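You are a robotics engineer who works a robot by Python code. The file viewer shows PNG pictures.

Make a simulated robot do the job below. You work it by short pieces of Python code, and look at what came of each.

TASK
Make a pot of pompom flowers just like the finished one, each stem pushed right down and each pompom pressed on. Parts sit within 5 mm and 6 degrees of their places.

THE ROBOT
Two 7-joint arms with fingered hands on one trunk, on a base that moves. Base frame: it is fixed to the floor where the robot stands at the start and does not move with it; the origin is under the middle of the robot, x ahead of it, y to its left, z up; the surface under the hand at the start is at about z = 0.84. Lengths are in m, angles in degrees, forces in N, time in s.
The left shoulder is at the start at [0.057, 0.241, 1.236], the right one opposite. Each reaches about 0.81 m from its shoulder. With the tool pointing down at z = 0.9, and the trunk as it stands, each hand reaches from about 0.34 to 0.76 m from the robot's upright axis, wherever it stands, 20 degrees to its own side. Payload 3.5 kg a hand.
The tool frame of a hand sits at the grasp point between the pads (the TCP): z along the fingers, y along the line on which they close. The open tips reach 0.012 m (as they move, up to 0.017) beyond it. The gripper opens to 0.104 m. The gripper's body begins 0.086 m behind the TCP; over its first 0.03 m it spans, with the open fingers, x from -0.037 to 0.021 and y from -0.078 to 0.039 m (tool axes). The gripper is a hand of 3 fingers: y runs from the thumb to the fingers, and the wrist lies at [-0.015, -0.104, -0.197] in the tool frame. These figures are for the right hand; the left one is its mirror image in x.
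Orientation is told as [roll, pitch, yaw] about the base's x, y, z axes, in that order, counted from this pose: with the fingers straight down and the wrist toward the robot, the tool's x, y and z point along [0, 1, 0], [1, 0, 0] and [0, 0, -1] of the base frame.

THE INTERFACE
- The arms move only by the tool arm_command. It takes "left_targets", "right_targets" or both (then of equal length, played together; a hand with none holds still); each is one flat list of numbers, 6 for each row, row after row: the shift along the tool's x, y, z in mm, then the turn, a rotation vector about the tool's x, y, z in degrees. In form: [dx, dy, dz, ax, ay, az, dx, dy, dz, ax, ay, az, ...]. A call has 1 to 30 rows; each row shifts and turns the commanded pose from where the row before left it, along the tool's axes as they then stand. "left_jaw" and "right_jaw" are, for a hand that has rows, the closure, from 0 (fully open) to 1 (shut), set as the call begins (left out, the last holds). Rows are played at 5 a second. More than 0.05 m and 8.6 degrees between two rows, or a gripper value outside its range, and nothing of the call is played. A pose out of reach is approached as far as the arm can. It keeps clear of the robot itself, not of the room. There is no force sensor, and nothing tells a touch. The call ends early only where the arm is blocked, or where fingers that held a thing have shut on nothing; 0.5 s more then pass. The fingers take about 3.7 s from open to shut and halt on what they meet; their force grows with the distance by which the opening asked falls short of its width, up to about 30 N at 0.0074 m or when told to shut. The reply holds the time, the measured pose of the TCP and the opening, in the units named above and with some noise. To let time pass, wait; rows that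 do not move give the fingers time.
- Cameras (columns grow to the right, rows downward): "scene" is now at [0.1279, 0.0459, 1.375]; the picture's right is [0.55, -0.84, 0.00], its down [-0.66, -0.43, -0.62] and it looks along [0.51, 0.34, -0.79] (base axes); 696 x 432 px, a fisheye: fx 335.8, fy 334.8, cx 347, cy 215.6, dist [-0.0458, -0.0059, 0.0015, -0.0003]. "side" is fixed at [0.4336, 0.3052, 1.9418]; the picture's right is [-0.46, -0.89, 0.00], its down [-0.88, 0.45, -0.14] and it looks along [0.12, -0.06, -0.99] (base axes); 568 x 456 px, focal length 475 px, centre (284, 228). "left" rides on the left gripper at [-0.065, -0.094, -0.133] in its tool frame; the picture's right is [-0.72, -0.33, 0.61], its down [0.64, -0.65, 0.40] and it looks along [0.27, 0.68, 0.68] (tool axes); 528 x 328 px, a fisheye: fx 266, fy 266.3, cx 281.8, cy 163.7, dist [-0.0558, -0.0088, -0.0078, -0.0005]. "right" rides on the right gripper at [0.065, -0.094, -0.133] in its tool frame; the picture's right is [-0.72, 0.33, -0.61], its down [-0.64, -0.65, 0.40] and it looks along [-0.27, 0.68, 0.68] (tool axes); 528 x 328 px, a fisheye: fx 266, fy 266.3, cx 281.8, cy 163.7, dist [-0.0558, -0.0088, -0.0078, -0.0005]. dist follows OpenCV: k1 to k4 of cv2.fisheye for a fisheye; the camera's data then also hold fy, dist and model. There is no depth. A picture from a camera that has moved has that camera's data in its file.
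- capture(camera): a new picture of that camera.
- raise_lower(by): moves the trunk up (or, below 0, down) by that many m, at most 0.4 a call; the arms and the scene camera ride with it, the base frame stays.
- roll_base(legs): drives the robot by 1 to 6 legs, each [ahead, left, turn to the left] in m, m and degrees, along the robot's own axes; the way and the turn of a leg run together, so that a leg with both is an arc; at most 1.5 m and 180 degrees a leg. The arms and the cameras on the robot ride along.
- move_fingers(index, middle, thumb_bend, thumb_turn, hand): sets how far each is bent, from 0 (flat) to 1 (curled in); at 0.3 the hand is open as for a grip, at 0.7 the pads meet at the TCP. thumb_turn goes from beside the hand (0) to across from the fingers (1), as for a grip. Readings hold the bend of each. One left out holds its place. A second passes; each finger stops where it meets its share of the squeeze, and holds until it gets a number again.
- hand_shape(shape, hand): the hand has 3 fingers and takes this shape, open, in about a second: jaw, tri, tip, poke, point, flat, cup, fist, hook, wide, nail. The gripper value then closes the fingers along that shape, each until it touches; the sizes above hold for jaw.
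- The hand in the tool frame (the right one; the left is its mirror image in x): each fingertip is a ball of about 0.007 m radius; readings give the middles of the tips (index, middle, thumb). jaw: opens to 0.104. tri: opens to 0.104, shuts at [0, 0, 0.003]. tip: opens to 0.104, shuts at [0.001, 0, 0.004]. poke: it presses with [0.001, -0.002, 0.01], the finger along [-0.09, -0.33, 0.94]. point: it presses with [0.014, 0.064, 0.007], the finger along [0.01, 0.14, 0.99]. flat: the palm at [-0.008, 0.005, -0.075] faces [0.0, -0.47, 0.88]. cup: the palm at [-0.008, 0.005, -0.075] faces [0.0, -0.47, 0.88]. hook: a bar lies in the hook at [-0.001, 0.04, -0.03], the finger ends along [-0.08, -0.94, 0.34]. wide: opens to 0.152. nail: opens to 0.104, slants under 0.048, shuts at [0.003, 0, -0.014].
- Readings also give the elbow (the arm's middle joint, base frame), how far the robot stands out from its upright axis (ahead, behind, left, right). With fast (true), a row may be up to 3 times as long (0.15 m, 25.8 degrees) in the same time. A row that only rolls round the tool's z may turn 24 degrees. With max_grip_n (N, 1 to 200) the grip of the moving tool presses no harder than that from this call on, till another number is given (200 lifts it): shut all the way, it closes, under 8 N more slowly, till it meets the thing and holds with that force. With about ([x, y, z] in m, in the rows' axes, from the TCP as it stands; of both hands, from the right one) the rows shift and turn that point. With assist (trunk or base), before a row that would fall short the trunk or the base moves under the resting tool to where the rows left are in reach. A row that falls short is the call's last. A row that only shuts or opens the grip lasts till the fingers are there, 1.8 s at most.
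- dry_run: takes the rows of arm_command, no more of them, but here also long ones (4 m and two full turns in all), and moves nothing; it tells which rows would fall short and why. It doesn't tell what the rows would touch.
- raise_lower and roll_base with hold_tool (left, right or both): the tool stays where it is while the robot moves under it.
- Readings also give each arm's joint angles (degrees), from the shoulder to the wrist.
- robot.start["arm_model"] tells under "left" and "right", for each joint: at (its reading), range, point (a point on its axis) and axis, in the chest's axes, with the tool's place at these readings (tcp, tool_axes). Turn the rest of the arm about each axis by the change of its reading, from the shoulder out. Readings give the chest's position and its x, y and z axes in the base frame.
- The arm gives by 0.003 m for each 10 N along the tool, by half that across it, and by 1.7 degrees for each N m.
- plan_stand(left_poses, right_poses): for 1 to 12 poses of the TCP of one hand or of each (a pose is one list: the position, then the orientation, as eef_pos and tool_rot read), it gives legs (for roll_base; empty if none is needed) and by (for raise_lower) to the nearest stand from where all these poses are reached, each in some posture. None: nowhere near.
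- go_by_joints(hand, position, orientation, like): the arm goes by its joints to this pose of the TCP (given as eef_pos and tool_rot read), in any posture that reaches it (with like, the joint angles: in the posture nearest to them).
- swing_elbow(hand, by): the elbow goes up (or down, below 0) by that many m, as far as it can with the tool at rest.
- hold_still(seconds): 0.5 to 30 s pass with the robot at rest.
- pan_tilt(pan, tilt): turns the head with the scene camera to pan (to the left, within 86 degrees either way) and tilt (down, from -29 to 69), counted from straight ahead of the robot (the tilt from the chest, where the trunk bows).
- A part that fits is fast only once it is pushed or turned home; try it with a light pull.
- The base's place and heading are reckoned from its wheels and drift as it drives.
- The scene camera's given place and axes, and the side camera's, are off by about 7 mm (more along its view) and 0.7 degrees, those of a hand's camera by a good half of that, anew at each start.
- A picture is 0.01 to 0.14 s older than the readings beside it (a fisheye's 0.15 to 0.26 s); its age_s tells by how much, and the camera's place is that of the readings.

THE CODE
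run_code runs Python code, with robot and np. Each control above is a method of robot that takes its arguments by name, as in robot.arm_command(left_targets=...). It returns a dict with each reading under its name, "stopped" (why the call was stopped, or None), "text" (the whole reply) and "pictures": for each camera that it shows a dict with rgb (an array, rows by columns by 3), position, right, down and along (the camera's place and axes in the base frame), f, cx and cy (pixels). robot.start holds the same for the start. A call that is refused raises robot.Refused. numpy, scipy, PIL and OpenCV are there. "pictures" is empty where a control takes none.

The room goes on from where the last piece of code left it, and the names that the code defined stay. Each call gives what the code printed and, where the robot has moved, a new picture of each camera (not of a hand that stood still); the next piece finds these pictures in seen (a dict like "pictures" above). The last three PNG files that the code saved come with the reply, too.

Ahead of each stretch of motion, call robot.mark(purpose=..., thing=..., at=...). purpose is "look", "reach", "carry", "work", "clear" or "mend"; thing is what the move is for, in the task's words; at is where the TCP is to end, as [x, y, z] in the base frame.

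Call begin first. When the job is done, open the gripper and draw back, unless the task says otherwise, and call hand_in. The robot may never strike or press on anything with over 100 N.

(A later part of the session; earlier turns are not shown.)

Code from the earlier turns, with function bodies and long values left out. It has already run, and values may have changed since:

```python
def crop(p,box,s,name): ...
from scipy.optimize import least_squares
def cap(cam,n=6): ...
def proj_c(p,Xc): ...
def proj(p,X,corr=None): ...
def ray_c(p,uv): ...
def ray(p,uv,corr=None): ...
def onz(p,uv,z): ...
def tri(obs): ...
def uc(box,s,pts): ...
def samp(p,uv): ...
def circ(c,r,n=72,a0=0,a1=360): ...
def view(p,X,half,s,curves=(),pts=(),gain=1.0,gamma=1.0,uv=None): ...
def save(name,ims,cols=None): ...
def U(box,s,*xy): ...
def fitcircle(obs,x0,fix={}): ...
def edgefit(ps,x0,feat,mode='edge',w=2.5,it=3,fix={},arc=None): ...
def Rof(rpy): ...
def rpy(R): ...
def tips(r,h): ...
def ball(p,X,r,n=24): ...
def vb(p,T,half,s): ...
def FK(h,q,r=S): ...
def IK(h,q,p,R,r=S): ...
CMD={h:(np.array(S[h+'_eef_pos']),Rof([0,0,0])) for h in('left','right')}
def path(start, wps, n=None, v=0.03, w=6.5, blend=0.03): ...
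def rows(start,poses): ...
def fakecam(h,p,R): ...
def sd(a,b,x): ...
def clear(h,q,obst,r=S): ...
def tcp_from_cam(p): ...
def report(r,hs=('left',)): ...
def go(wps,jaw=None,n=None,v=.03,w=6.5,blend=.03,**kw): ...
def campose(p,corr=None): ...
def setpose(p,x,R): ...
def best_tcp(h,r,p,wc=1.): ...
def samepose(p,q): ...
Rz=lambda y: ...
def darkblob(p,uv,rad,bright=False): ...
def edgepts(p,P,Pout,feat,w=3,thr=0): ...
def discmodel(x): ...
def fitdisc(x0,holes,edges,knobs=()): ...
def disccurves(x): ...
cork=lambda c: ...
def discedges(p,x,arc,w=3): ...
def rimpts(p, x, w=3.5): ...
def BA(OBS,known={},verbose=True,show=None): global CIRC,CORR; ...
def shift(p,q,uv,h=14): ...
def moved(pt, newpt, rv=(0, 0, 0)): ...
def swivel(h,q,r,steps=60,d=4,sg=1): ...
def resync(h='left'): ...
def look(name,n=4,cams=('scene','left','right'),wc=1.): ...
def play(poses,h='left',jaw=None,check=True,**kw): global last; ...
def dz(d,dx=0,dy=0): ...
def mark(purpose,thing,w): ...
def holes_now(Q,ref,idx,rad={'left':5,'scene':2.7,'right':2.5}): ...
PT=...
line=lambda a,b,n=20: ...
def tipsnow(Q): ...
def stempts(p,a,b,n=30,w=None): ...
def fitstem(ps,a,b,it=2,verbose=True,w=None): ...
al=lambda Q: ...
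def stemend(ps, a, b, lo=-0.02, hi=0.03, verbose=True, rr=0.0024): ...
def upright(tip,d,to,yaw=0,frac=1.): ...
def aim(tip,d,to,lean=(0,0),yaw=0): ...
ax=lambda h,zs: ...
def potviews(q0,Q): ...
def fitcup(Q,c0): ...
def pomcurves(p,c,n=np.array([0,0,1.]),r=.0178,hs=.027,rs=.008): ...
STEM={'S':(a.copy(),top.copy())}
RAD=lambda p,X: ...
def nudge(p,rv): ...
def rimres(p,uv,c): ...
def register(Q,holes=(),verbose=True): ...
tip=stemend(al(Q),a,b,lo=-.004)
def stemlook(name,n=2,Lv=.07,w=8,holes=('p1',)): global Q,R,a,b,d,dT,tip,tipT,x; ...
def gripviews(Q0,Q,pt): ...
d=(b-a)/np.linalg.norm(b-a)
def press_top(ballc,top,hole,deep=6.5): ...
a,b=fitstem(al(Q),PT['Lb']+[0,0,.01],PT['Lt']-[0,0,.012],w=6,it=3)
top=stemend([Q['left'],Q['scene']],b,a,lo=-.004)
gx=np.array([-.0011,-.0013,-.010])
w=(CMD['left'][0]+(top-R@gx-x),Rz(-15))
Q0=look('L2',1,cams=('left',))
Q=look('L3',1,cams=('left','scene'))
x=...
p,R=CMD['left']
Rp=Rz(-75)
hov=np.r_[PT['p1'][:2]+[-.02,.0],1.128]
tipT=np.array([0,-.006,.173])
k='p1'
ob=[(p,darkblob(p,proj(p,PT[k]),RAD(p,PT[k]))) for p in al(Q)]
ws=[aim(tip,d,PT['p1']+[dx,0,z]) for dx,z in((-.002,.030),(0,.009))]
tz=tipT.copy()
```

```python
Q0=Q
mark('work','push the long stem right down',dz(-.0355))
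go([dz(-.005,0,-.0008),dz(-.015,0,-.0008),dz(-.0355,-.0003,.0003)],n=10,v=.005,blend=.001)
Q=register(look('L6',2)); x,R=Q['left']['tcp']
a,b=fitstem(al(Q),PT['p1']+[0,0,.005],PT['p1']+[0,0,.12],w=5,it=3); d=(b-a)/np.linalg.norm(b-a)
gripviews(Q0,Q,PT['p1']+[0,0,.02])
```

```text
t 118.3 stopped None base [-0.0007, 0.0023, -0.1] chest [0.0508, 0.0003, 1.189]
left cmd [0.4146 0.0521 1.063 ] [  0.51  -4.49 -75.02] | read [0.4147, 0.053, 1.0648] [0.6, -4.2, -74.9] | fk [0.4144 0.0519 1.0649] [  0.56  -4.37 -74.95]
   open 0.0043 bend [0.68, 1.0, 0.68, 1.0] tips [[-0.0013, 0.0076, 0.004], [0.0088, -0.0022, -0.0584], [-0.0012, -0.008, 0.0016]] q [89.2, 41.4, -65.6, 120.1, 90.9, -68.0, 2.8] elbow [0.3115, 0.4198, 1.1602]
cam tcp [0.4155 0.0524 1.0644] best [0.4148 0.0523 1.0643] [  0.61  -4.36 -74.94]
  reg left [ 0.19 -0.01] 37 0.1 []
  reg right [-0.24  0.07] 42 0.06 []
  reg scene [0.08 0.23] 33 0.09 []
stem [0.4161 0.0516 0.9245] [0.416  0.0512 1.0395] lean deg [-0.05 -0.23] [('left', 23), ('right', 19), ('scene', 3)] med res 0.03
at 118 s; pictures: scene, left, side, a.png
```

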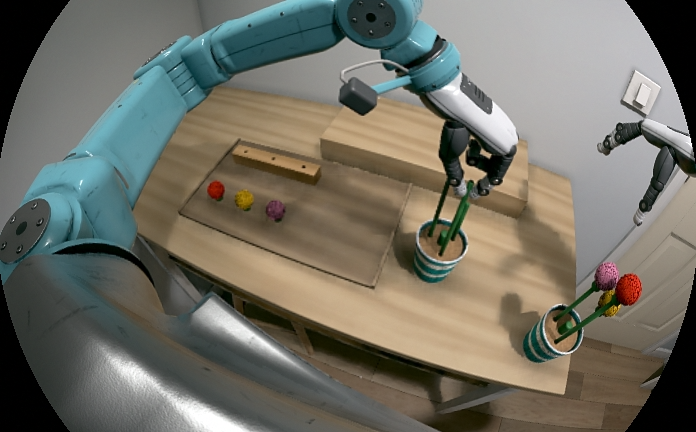

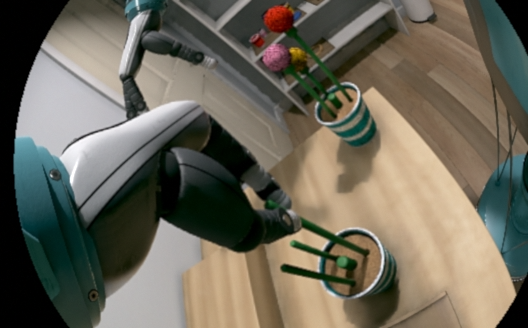

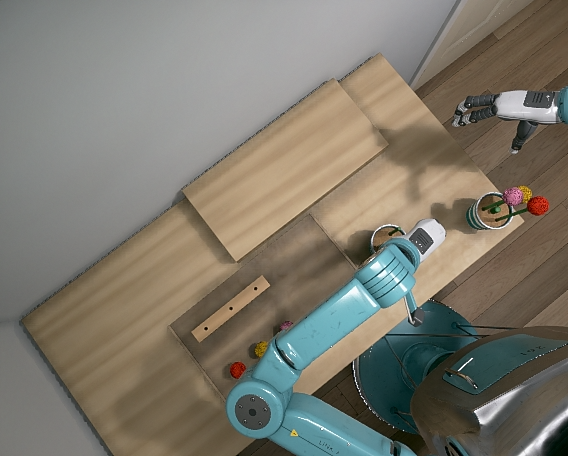

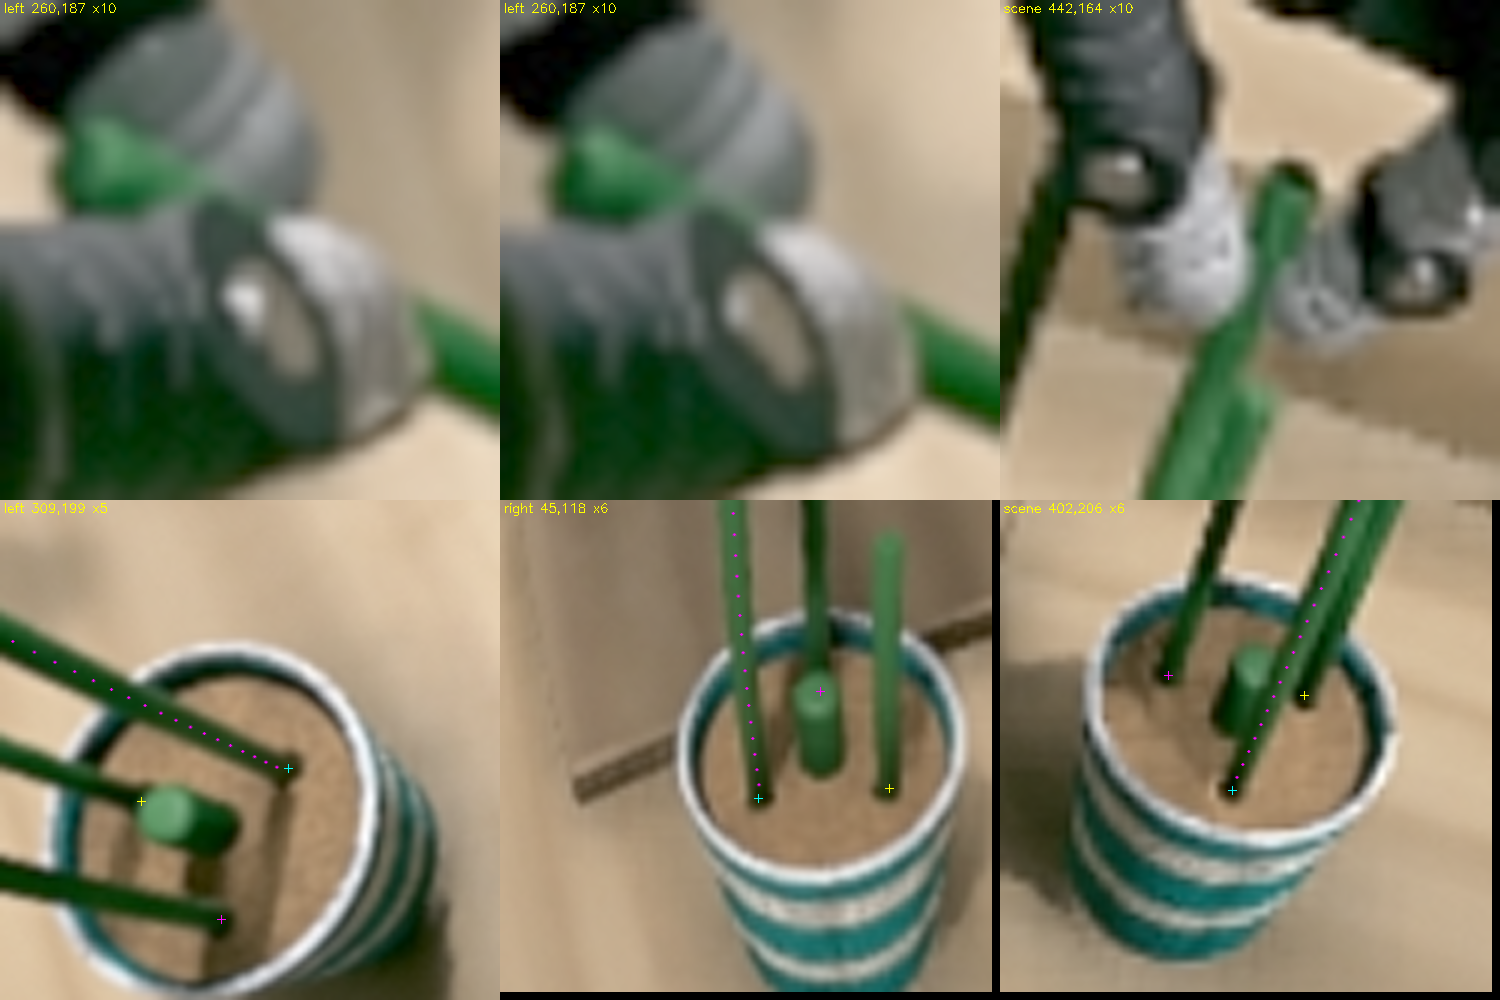

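```python
top=np.r_[b[:2],1.0735]
w=(top+[0,0,.016]-Rz(-75)@[-.0005,.0215,.004],Rz(-75)); mark('work','push the long stem right down',w[0]-[0,0,.012])
p,R=CMD['left']; ps=[(p+[0,0,.0005],R),(p+[0,0,.001],R),(p+[0,0,.0015],R)]
play(ps+path(ps[-1],[(np.r_[p[:2],1.092],Rof((0,-2,-75))),w],n=9,blend=.008),jaw=.72)
Q=register(look('L7',2)); x,R=Q['left']['tcp']; T=tipsnow(Q); print(T[0])
a,b=fitstem(al(Q),a,np.r_[b[:2],1.062],w=7,it=3); top=stemend(al(Q),b,a,lo=-.004); print('top',top)
save('a.png',[view(Q[c],top,h,s,[ball(Q[c],T[0],.007),line(a,top,30)],gamma=.65) for c,h,s in(('left',30,8),('right',20,12),('scene',20,12))],3)
```

```text
t 122.1 stopped None base [-0.0007, 0.0023, -0.1] chest [0.0508, 0.0003, 1.189]
left cmd [0.4109 0.0721 1.0935] [  0.   0. -75.] | read [0.4097, 0.0734, 1.0947] [0.2, -0.2, -74.9] | fk [0.4109 0.0726 1.0945] [  0.17  -0.14 -74.92]
   open 0.0307 bend [0.58, 0.93, 0.58, 1.0] tips [[0.0007, 0.0221, 0.0035], [0.0085, -0.0047, -0.0479], [-0.0001, -0.0217, 0.0031]] q [94.0, 41.4, -63.5, 117.8, 97.0, -75.3, 2.3] elbow [0.3141, 0.4195, 1.1797]
cam tcp [0.4116 0.0734 1.0942] best [0.4108 0.0729 1.0942] [  0.19  -0.13 -74.93]
  reg left [ 0.76 -0.48] 39 0.12 []
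  reg right [-0.21  0.01] 43 0.05 []
  reg scene [0.16 0.23] 33 0.11 []
[0.4172 0.0517 1.0908]
stem [0.4156 0.0513 0.9245] [0.4152 0.052  1.062 ] lean deg [-0.17  0.29] [('left', 25), ('right', 21), ('scene', 7)] med res 0.04
end offsets [0.0116 0.0127 0.0125]
top [0.4152 0.052  1.0745]
at 122 s; pictures: scene, left, side, a.png
```

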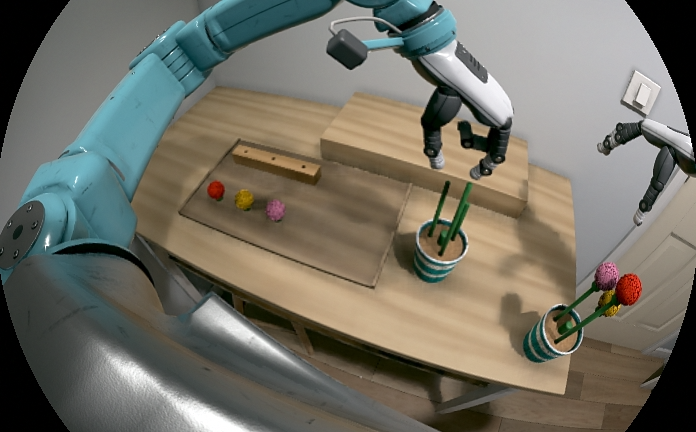

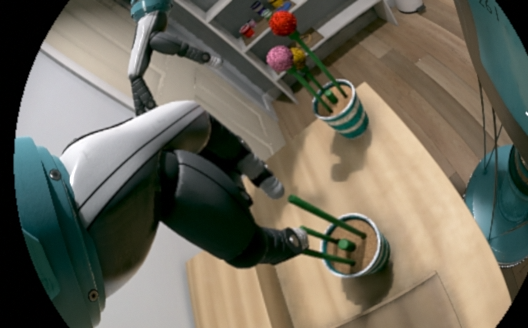

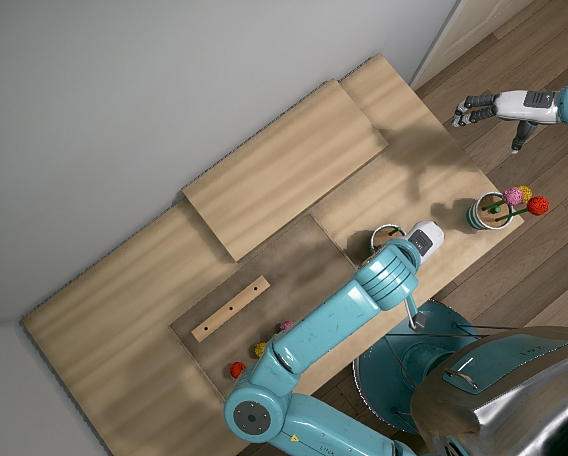

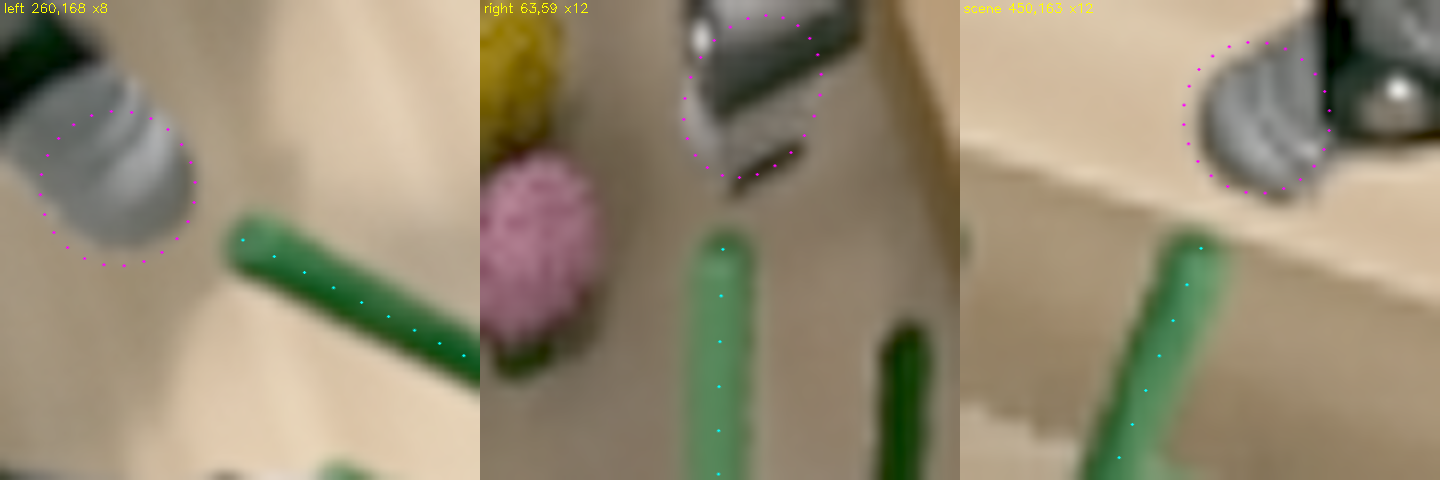

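```python
press_top(np.array([.4167,.0506,1.0905]),np.array([.4153,.0522,top[2]]),np.array([.4155,.0516,0]))
Q=register(look('L8',1,wc=0)); x,R=Q['left']['tcp']; T=tipsnow(Q); print(T[0])
a,b=fitstem(al(Q),a,b,w=6,it=3)
save('b.png',[view(Q[c],np.r_[a[:2],1.01],h,s,[ball(Q[c],T[0],.007),line(a,b)],gamma=.65) for c,h,s in(('left',62,4),('right',62,4),('scene',62,4))],3)
w=(np.array([.408,.11,1.13]),Rz(-68)); mark('clear','long stem',w)
p,R=CMD['left']; ps=[(p+v,R) for v in np.array([[0,-.2,2],[0,-.6,6],[0,-.8,13]])/1000]
play(ps+path(ps[-1],[(p+[0,0,.03],R),w],n=6)[1:],max_grip_n=12)
last=robot.hand_shape(shape='tri',hand='left')
mark('reach','yellow pompom',PT['yel']+[0,0,.004])
hov=PT['yel']+[0,0,.045]
go([((.385,.25,1.08),Rz(-48)),(hov+[0,0,.03],Rz(-25)),(hov,Rz(-25))],jaw=.5,v=.034)
Q=look('Y1',2); x,R=Q['left']['tcp']; T=tipsnow(Q)
save('a.png',[view(Q[c],PT['yel']+[0,0,.01],h,s,pomcurves(Q[c],PT['yel'])+[np.vstack([ball(Q[c],t,.007) for t in T])],gamma=.8) for c,h,s in(('left',62,4),('right',25,10),('scene',31,8))],3)
```

```text
t 124.0 stopped None base [-0.0007, 0.0023, -0.1] chest [0.0496, -0.0009, 1.1871]
left cmd [0.4097 0.074  1.0805] [  0.   0. -75.] | read [0.4101, 0.0728, 1.0851] [0.3, -0.9, -74.9] | fk [0.409  0.0727 1.0849] [  0.32  -0.83 -74.89]
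   open 0.0294 bend [0.59, 0.93, 0.58, 1.0] tips [[0.0001, 0.0206, 0.0044], [0.0085, -0.0047, -0.0479], [-0.0001, -0.0217, 0.0031]] q [93.6, 42.8, -64.8, 119.0, 96.5, -73.1, 1.9] elbow [0.3109, 0.4231, 1.1795]
cam tcp [0.4094 0.0743 1.0864] best [0.4095 0.0733 1.0855] [  0.38  -0.87 -74.92]
  reg left [-0.46 -0.32] 41 0.11 []
  reg right [-0.29 -0.25] 43 0.06 []
  reg scene [-0.06  0.17] 32 0.1 []
[0.415  0.0534 1.0814]
stem [0.4157 0.0514 0.9245] [0.4158 0.0528 1.062 ] lean deg [0.02 0.56] [('left', 25), ('right', 21), ('scene', 8)] med res 0.06
t 126.2 stopped None base [-0.0007, 0.0023, -0.1] chest [0.0521, -0.0002, 1.1871]
left cmd [0.408 0.11  1.13 ] [  0.   0. -68.] | read [0.409, 0.1103, 1.131] [0.2, -0.2, -68.2] | fk [0.409  0.1101 1.1293] [  0.12  -0.17 -68.2 ]
   open 0.0309 bend [0.58, 0.93, 0.58, 1.0] tips [[0.0002, 0.0223, 0.004], [0.0085, -0.0047, -0.0479], [-0.0001, -0.0217, 0.0031]] q [98.4, 47.5, -60.5, 119.2, 101.2, -78.6, 6.5] elbow [0.2915, 0.4468, 1.1999]
t 130.9 stopped None base [-0.0007, 0.0023, -0.1] chest [0.0521, -0.0002, 1.1868]
left cmd [0.3562 0.4083 0.9209] [  0.   0. -25.] | read [0.357, 0.4087, 0.9223] [0.0, -0.3, -24.7] | fk [0.3572 0.4084 0.9209] [  0.09  -0.27 -24.81]
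   open 0.0518 bend [0.5, 0.5, 0.5, 1.0] tips [[-0.0093, 0.0327, 0.0033], [0.0089, 0.033, 0.0047], [-0.0001, -0.0334, 0.0034]] q [71.1, 107.8, -83.5, 128.1, 87.5, -32.6, -5.2] elbow [0.0176, 0.5384, 1.2178]
cam tcp [0.355  0.4084 0.9216] best [0.3564 0.4085 0.9214] [  0.07  -0.23 -24.85]
at 131 s; pictures: scene, left, side, b.png, a.png
```

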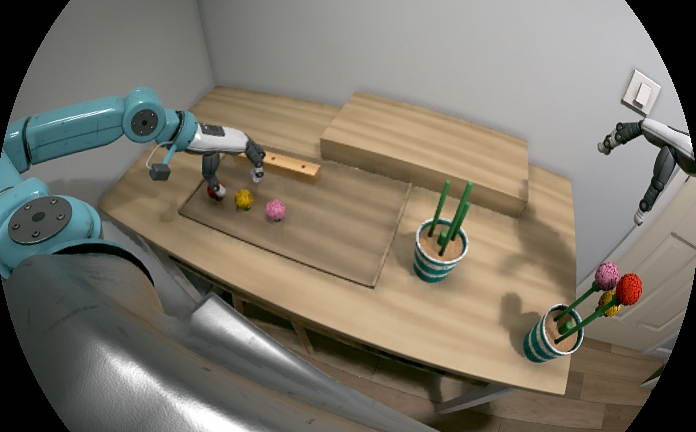

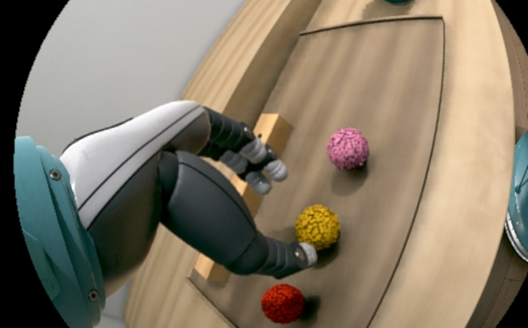

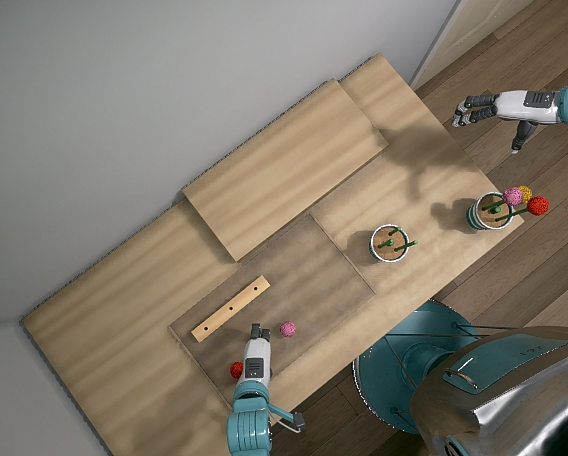

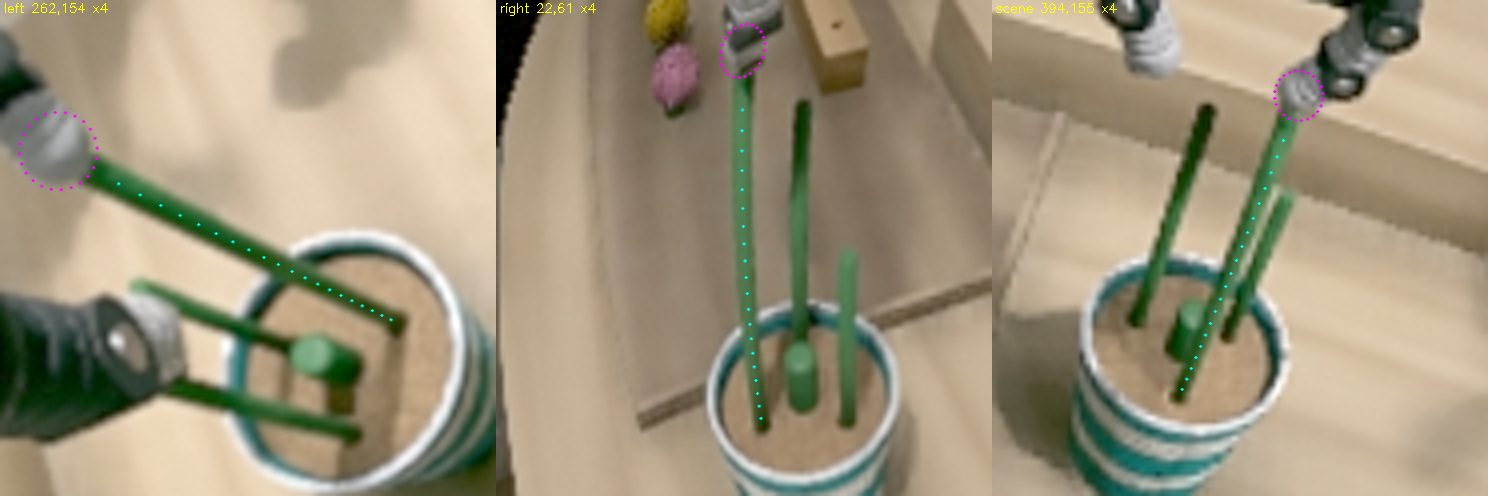

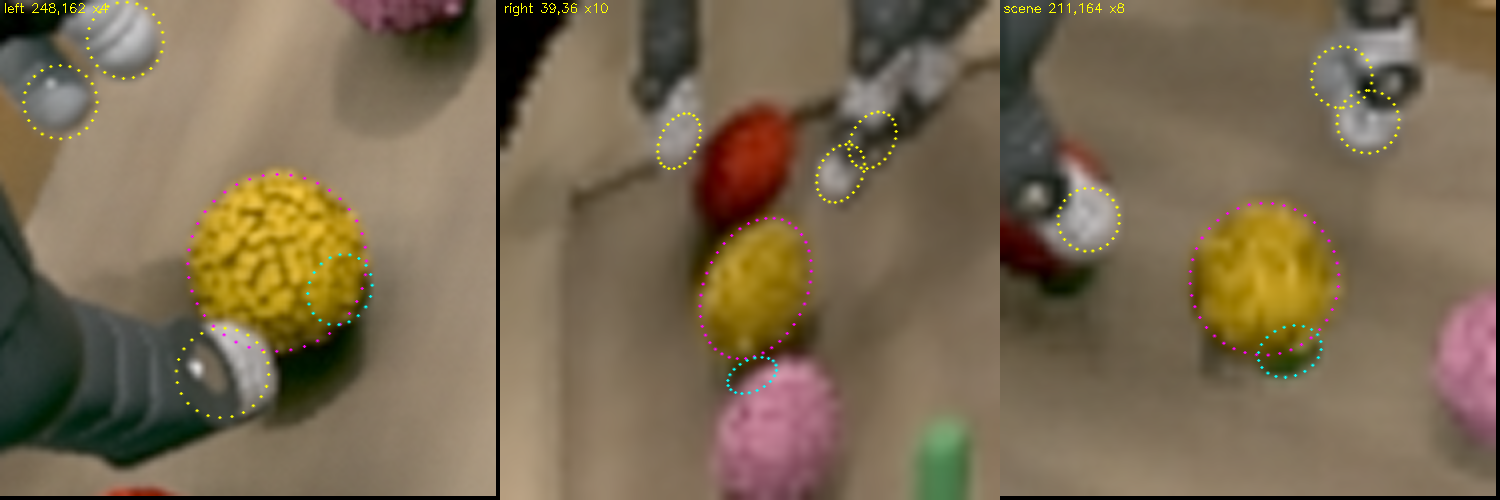

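```python
FE={'yel':lambda c:(c[...,0]+c[...,1]*.3-2.0*c[...,2])/(c.sum(-1)+60)*(c[...,0]>c[...,1]*.95),'pink':lambda c:(c[...,0]*.5+c[...,2]*.5-c[...,1])/(c.sum(-1)+60)*3,'red':lambda c:(c[...,0]-1.4*c[...,1])/(c.sum(-1)+60)}
def fitball(ps,c0,col,r=None,w=4,it=3,verbose=True,prior=3e-3):
    c=np.array(c0,float); rr=r or .0178
    for _ in range(it):
        obs=[]
        for p in ps:
            P=ball(p,c,rr,60); uv=edgepts(p,P,c+(P-c)*1.01,FE[col],w if p['cam']=='left' else w*.6,thr=.06)
            if len(uv)>4: obs.append((p,)+ray(p,uv))
        def f(y):
            return np.concatenate([(np.linalg.norm(np.cross(dd,y[:3]-o),axis=1)-(r or y[3]))/np.linalg.norm(y[:3]-o)*p['f']/(.6 if p['cam']=='left' else .35) for p,o,dd in obs]+[(y[:3]-c0)/prior,[(y[3]-.0178)/.001]])
        s=least_squares(f,np.r_[c,rr],loss='cauchy',x_scale=1e-3); c=s.x[:3]; rr=r or s.x[3]; w=3
    if verbose: print(col,c,'r',round(rr,4),[(o[0]['cam'],len(o[2])) for o in obs],np.median(np.abs(s.fun)).round(2))
    return c
c=fitball(al(Q),PT['yel'],'yel'); print(R.T@(c-x))
Qp=register({k:Q[k] for k in('right','scene')})
gx=np.array([0,0,.0037]); w=(CMD['left'][0]+(c-R@gx-x),Rz(-25)); mark('reach','yellow pompom',w)
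go([w],jaw=.58,n=6)
play([CMD['left']],jaw=1,max_grip_n=7)
Q=look('Y2',1); x,R=Q['left']['tcp']; T=tipsnow(Q)
c2=fitball(al(Q),c,'yel'); print(R.T@(c2-x),c2-c)
save('a.png',[view(Q[k],c-[0,0,.005],h,s,pomcurves(Q[k],c),gamma=.7) for k,h,s in(('left',50,5),('right',20,12),('scene',25,10))],3)
```

```text
yel [0.3563 0.4094 0.873 ] r 0.0175 [('left', 49), ('right', 54), ('scene', 60)] 1.25
[ 0.0008 -0.0006  0.0484]
  reg right [-0.31  0.06] 46 0.07 []
  reg scene [0.01 0.27] 42 0.07 []
t 132.6 stopped None base [-0.0007, 0.0023, -0.1] chest [0.0521, -0.0002, 1.1868]
left cmd [0.3562 0.4093 0.8763] [  0.   0. -25.] | read [0.3569, 0.4084, 0.877] [0.0, -0.3, -24.8] | fk [0.3576 0.4095 0.8759] [  0.14  -0.26 -24.82]
   open 0.0424 bend [0.53, 0.53, 0.52, 1.0] tips [[-0.0089, 0.0296, 0.0041], [0.0086, 0.0289, 0.0033], [0.0, -0.0297, 0.0033]] q [67.3, 103.9, -88.9, 124.9, 79.7, -25.0, -1.8] elbow [0.0332, 0.5416, 1.2063]
t 134.0 stopped None base [-0.0007, 0.0023, -0.1] chest [0.0522, -0.0002, 1.1868]
left cmd [0.3562 0.4093 0.8763] [  0.   0. -25.] | read [0.357, 0.4085, 0.8769] [0.0, -0.3, -24.8] | fk [0.3577 0.4095 0.8759] [  0.14  -0.26 -24.82]
   open 0.0243 bend [0.6, 0.6, 0.6, 1.0] tips [[-0.0086, 0.0187, 0.0046], [0.0094, 0.0198, 0.0044], [-0.0002, -0.0216, 0.0027]] q [67.3, 103.9, -88.9, 124.9, 79.7, -25.0, -1.8] elbow [0.0332, 0.5416, 1.2063]
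cam tcp [0.3562 0.4098 0.8764] best [0.3568 0.4093 0.8764] [  0.1   -0.22 -24.85]
yel [0.3541 0.4082 0.8783] r 0.0172 [('left', 44), ('right', 50), ('scene', 55)] 1.36
[-0.0021 -0.002  -0.0019] [-0.0022 -0.0012  0.0052]
at 134 s; pictures: scene, left, side, a.png
```

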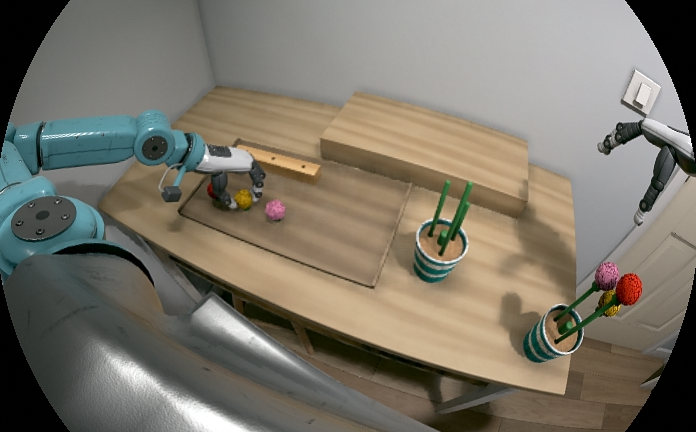

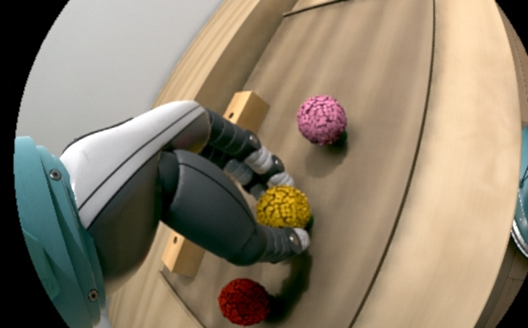

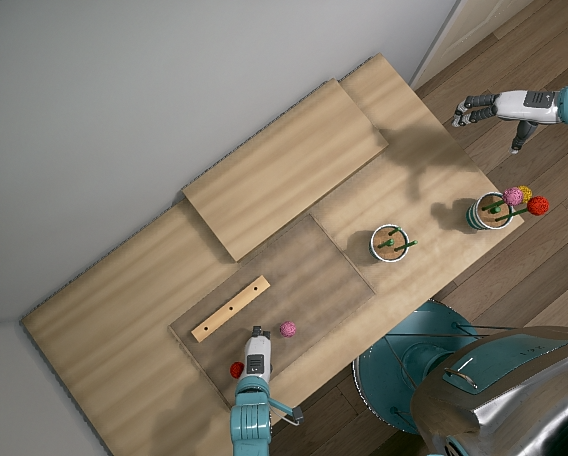

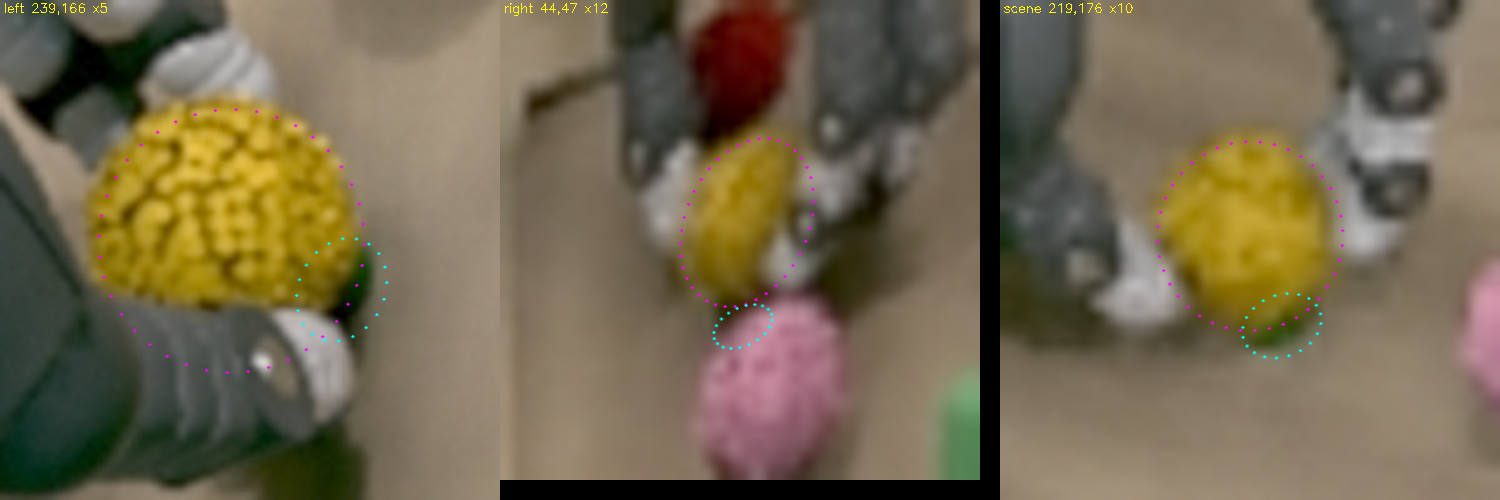

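```python
Q0=Q; x0_,R0_=Q['left']['tcp']; cT=R0_.T@(PT['yel']-x0_); print(cT)
mark('carry','yellow pompom onto the short stem',[.452,.047,1.023])
go([dz(.02)],n=4)
Q=look('Y3',2); x,R=Q['left']['tcp']; c=x+R@cT
save('a.png',[view(q[k],cc-[0,0,.005],h,s,pomcurves(q[k],cc),gamma=.6) for q,cc in((Q0,PT['yel']),(Q,c)) for k,h,s in(('left',41,6),('right',20,12),('scene',20,12))],3)
```

```text
[-0.0011 -0.0001  0.0004]
t 135.3 stopped None base [-0.0007, 0.0023, -0.1] chest [0.0521, -0.0002, 1.1868]
left cmd [0.3562 0.4093 0.8963] [  0.   0. -25.] | read [0.3572, 0.4093, 0.8971] [0.0, -0.3, -24.8] | fk [0.3569 0.4087 0.8955] [  0.05  -0.24 -24.89]
   open 0.0246 bend [0.6, 0.61, 0.6, 1.0] tips [[-0.0086, 0.0187, 0.0046], [0.0094, 0.0187, 0.0038], [-0.0002, -0.0216, 0.0027]] q [68.1, 105.8, -86.0, 126.5, 83.5, -28.0, -3.7] elbow [0.0274, 0.5411, 1.2154]
cam tcp [0.3569 0.41   0.8955] best [0.3568 0.4093 0.8961] [  0.05  -0.22 -24.91]
at 135 s; pictures: scene, left, side, a.png
```

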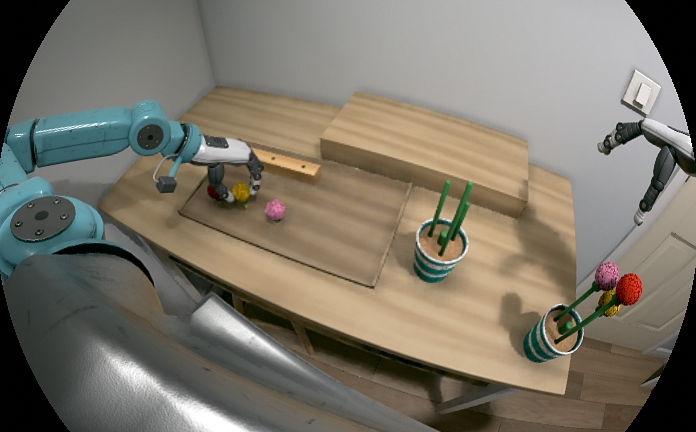

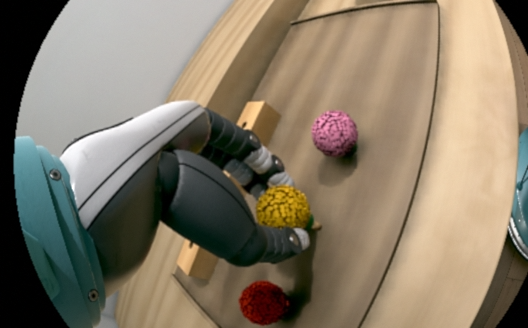

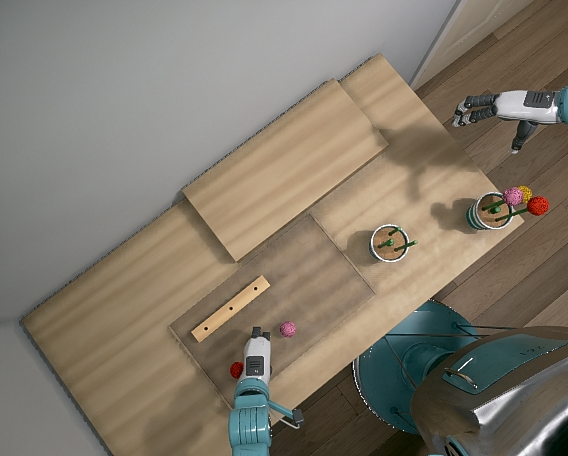

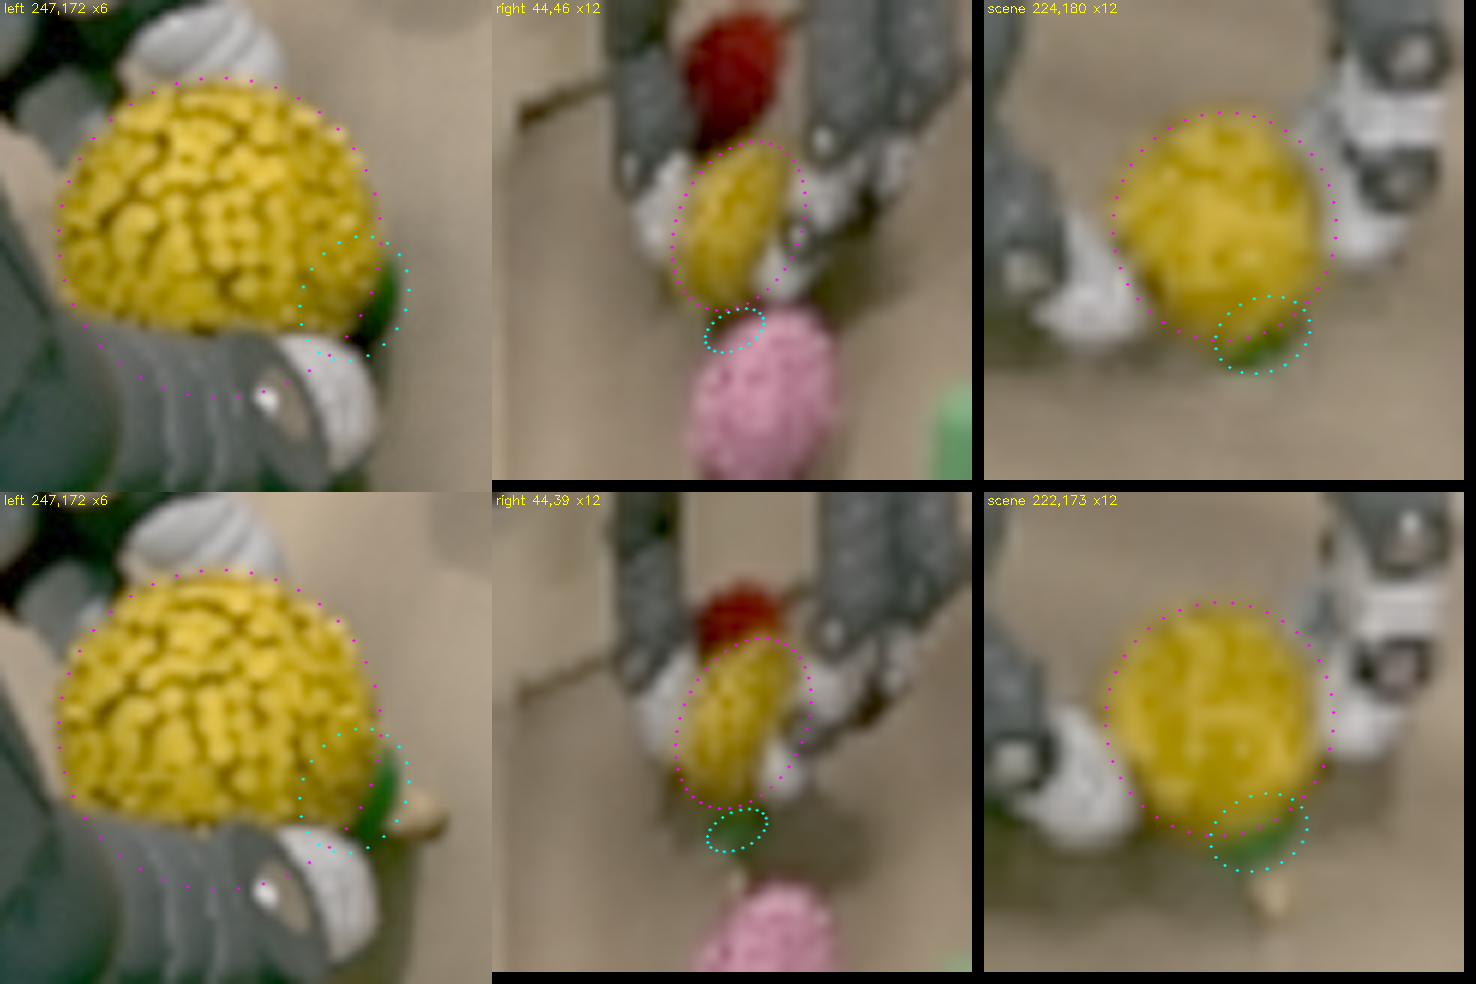

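```python
p,R=CMD['left']
go([(p+[0,0,.05],R),(np.array([.42,.27,1.09]),Rz(-55)),(np.array([.468,.085,1.118]),Rz(-85))],v=.034,blend=.05,max_grip_n=12)
Q0=Q; Q=register(look('Y4',3)); x,R=Q['left']['tcp']; c=x+R@cT
for k,z,nm in(('p0',1.02,'M'),('p1',1.06,'L'),('p2',.99,'S')):
    aa,bb=fitstem(al(Q),PT[k]+[0,0,.005],np.r_[PT[k][:2],z],w=4,it=2); STEM[nm]=(aa,stemend(al(Q),bb,aa,lo=-.004)); print(STEM[nm][1])
save('a.png',[view(Q[k],c-[0,0,.008],h,s,pomcurves(Q[k],c,r=.0172,hs=.026,rs=.0075),gamma=.6) for k,h,s in(('left',37,8),('right',25,12),('scene',25,12))]+[view(Q0['left'],Q0['left']['tcp'][0]+Q0['left']['tcp'][1]@cT-[0,0,.008],37,8,gamma=.6)],2)
```

```text
t 139.9 stopped None base [-0.0007, 0.0023, -0.1] chest [0.0522, 0.0006, 1.1872]
left cmd [0.468 0.085 1.118] [  0.   0. -85.] | read [0.4695, 0.0854, 1.1181] [0.1, -0.1, -84.8] | fk [0.4695 0.0862 1.1176] [  0.12   0.   -84.86]
   open 0.0231 bend [0.61, 0.61, 0.6, 1.0] tips [[-0.0092, 0.018, 0.0048], [0.0094, 0.0187, 0.0038], [-0.0002, -0.0216, 0.0027]] q [97.4, 36.2, -63.8, 97.4, 106.6, -81.1, -21.1] elbow [0.3314, 0.3992, 1.1921]
cam tcp [0.4688 0.0873 1.1176] best [0.4689 0.086  1.1178] [  0.12  -0.03 -84.9 ]
  reg left [ 0.55 -0.49] 45 0.08 []
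  reg right [-0.27  0.  ] 44 0.06 []
  reg scene [-0.09  0.25] 45 0.11 []
stem [0.4379 0.0801 0.9245] [0.4379 0.0802 1.02  ] lean deg [-0.03  0.11] [('left', 15), ('right', 26), ('scene', 22)] med res 0.06
end offsets [0.0248 0.0181 0.0178]
[0.4379 0.0803 1.0381]
stem [0.4155 0.0512 0.9245] [0.4155 0.0515 1.06  ] lean deg [-0.   0.1] [('left', 23), ('right', 25), ('scene', 7)] med res 0.04
end offsets [0.0149 0.0137 0.0151]
[0.4155 0.0515 1.0749]
stem [0.4527 0.0485 0.9245] [0.4521 0.0464 0.99  ] lean deg [-0.46 -1.82] [('left', 16), ('right', 20)] med res 0.05
end offsets [0.0145 0.0145 0.0166]
[0.452  0.0459 1.0045]
at 140 s; pictures: scene, left, side, a.png
```

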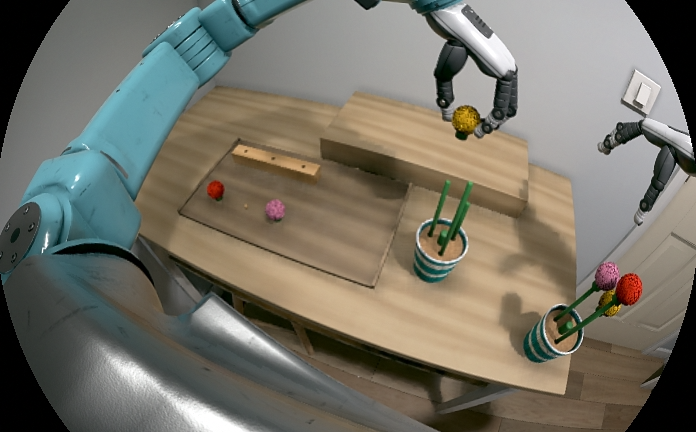

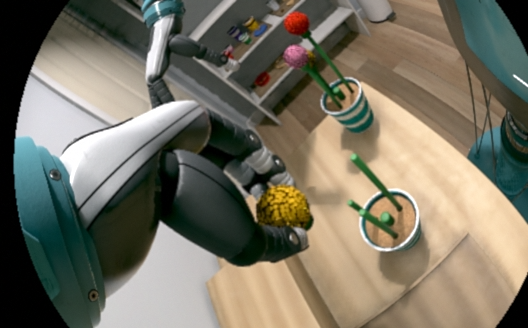

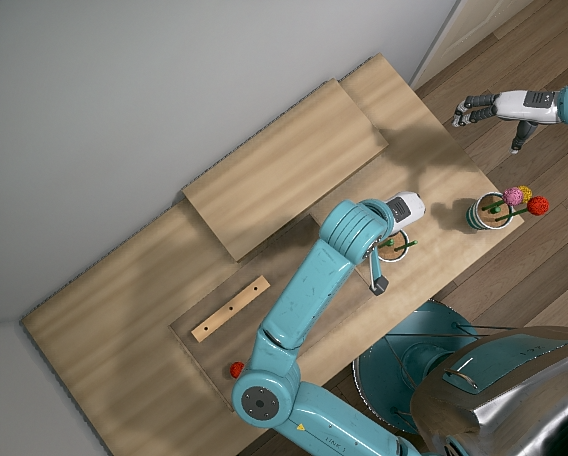

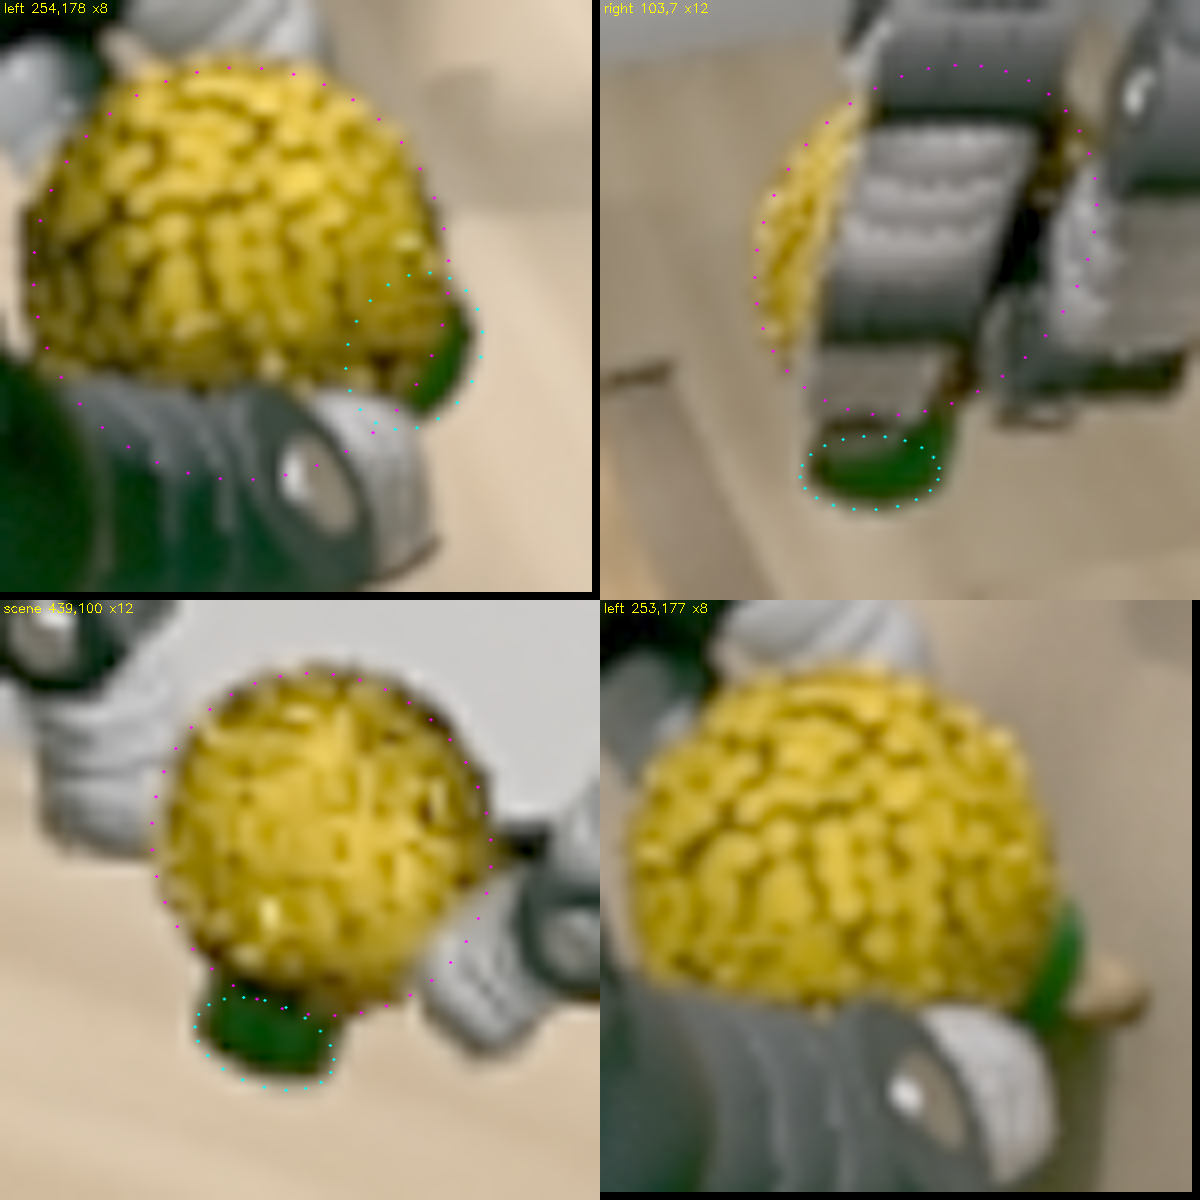

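```python
notgreen=lambda c:-(c[...,0]-.5*c[...,1])
def fitsock(ps,s0,rs=.0073,w=3,arc=80,prior=3e-3,free_r=False):
    s=np.array(s0,float)
    for _ in range(3):
        obs=[]
        for p in ps:
            o=campose(p)[0]; az=np.degrees(np.arctan2(o[1]-s[1],o[0]-s[0])); ar=40 if p['cam']=='left' else arc
            P=circ(s,rs,24,az-ar,az+ar); uv=edgepts(p,P,s+(P-s)*1.01,notgreen,w,thr=6)
            if len(uv)>4: obs.append((p,uv))
        f=lambda y:np.concatenate([rimres(p,uv,np.r_[y[:3],y[3] if free_r else rs])/(1. if p['cam']=='left' else .4) for p,uv in obs]+[(y[:3]-s0)/prior,[(y[3]-rs)/.002]])
        r_=least_squares(f,np.r_[s,rs],loss='cauchy',x_scale=1e-3); s=r_.x[:3]; rs=r_.x[3]
    print('socket',s,round(rs,4),[(o[0]['cam'],len(o[1])) for o in obs],np.median(np.abs(r_.fun)).round(2)); return s
sk=fitsock([Q['right'],Q['scene']],c-[0,0,.025],free_r=True); sk=fitsock(al(Q),sk,free_r=True)
c1=fitball([Q['left'],Q['scene']],sk+[0,0,.026],'yel',r=.0173,w=3)
print('in tool',R.T@(sk-x),R.T@(c1-x),'axis',c1-sk)
sT=R.T@(sk-x); cT=R.T@(c1-x)
St=np.array([.4521,.0465,1.0038])
ws=[moved(sk,St+[.003,-.002,.075],(0,0,-33)),moved(sk,St+[.002,-.001,.04],(0,0,-35)),moved(sk,St+[0,0,.007],(0,0,-35))]
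mark('carry','yellow pompom onto the short stem',ws[-1][0]-[0,0,.015])
go(ws,v=.02,w=6)
Q=register(look('Y5',3)); x,R=Q['left']['tcp']; c=x+R@cT; sk=x+R@sT; print('socket by hand pose',sk,sk-St)
def pomview(Q,c,sk,stem,name='a.png'):
    save(name,[view(Q[k],sk+[0,0,.008],h,s,[ball(Q[k],c,.0173,40),circ(sk,.0073,20),line(stem-[0,0,.06],stem,13),circ(stem,.003,10)],gamma=.6) for k,h,s in(('left',50,6),('right',25,12),('scene',25,12))]+[view(Q['scene'],sk,60,5,gamma=.7)],2)
pomview(Q,c,sk,St)
```

```text
socket [0.4688 0.0862 1.0916] 0.0078 [('right', 24), ('scene', 24)] 0.27
socket [0.4687 0.0859 1.0916] 0.0076 [('left', 24), ('right', 24), ('scene', 24)] 0.25
yel [0.4685 0.0852 1.1173] r 0.0173 [('left', 43), ('scene', 50)] 0.84
in tool [-0.0003  0.0001  0.0262] [-0.0005  0.0008  0.0005] axis [-0.0001 -0.0007  0.0258]
t 143.1 stopped None base [-0.0007, 0.0023, -0.1] chest [0.0521, 0.0006, 1.1873]
left cmd [0.4511 0.0462 1.0372] [   0.    0. -120.] | read [0.4501, 0.0464, 1.0378] [-0.2, -0.1, -120.0] | fk [0.4519 0.0469 1.0369] [  -0.2    -0.07 -120.  ]
   open 0.0239 bend [0.61, 0.61, 0.6, 1.0] tips [[-0.0092, 0.018, 0.0048], [0.0094, 0.0187, 0.0038], [-0.0012, -0.0212, 0.003]] q [88.3, 24.1, -65.7, 86.4, 111.2, -89.7, -55.9] elbow [0.3544, 0.3414, 1.1464]
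cam tcp [0.4516 0.0476 1.0366] best [0.4512 0.0467 1.0371] [  -0.11   -0.09 -119.99]
  reg left [-0.13 -0.1 ] 40 0.07 []
  reg right [-0.26 -0.  ] 42 0.06 []
  reg scene [-0.    0.21] 36 0.07 []
socket by hand pose [0.4508 0.0468 1.0109] [-0.0013  0.0003  0.0071]
at 143 s; pictures: scene, left, side, a.png
```

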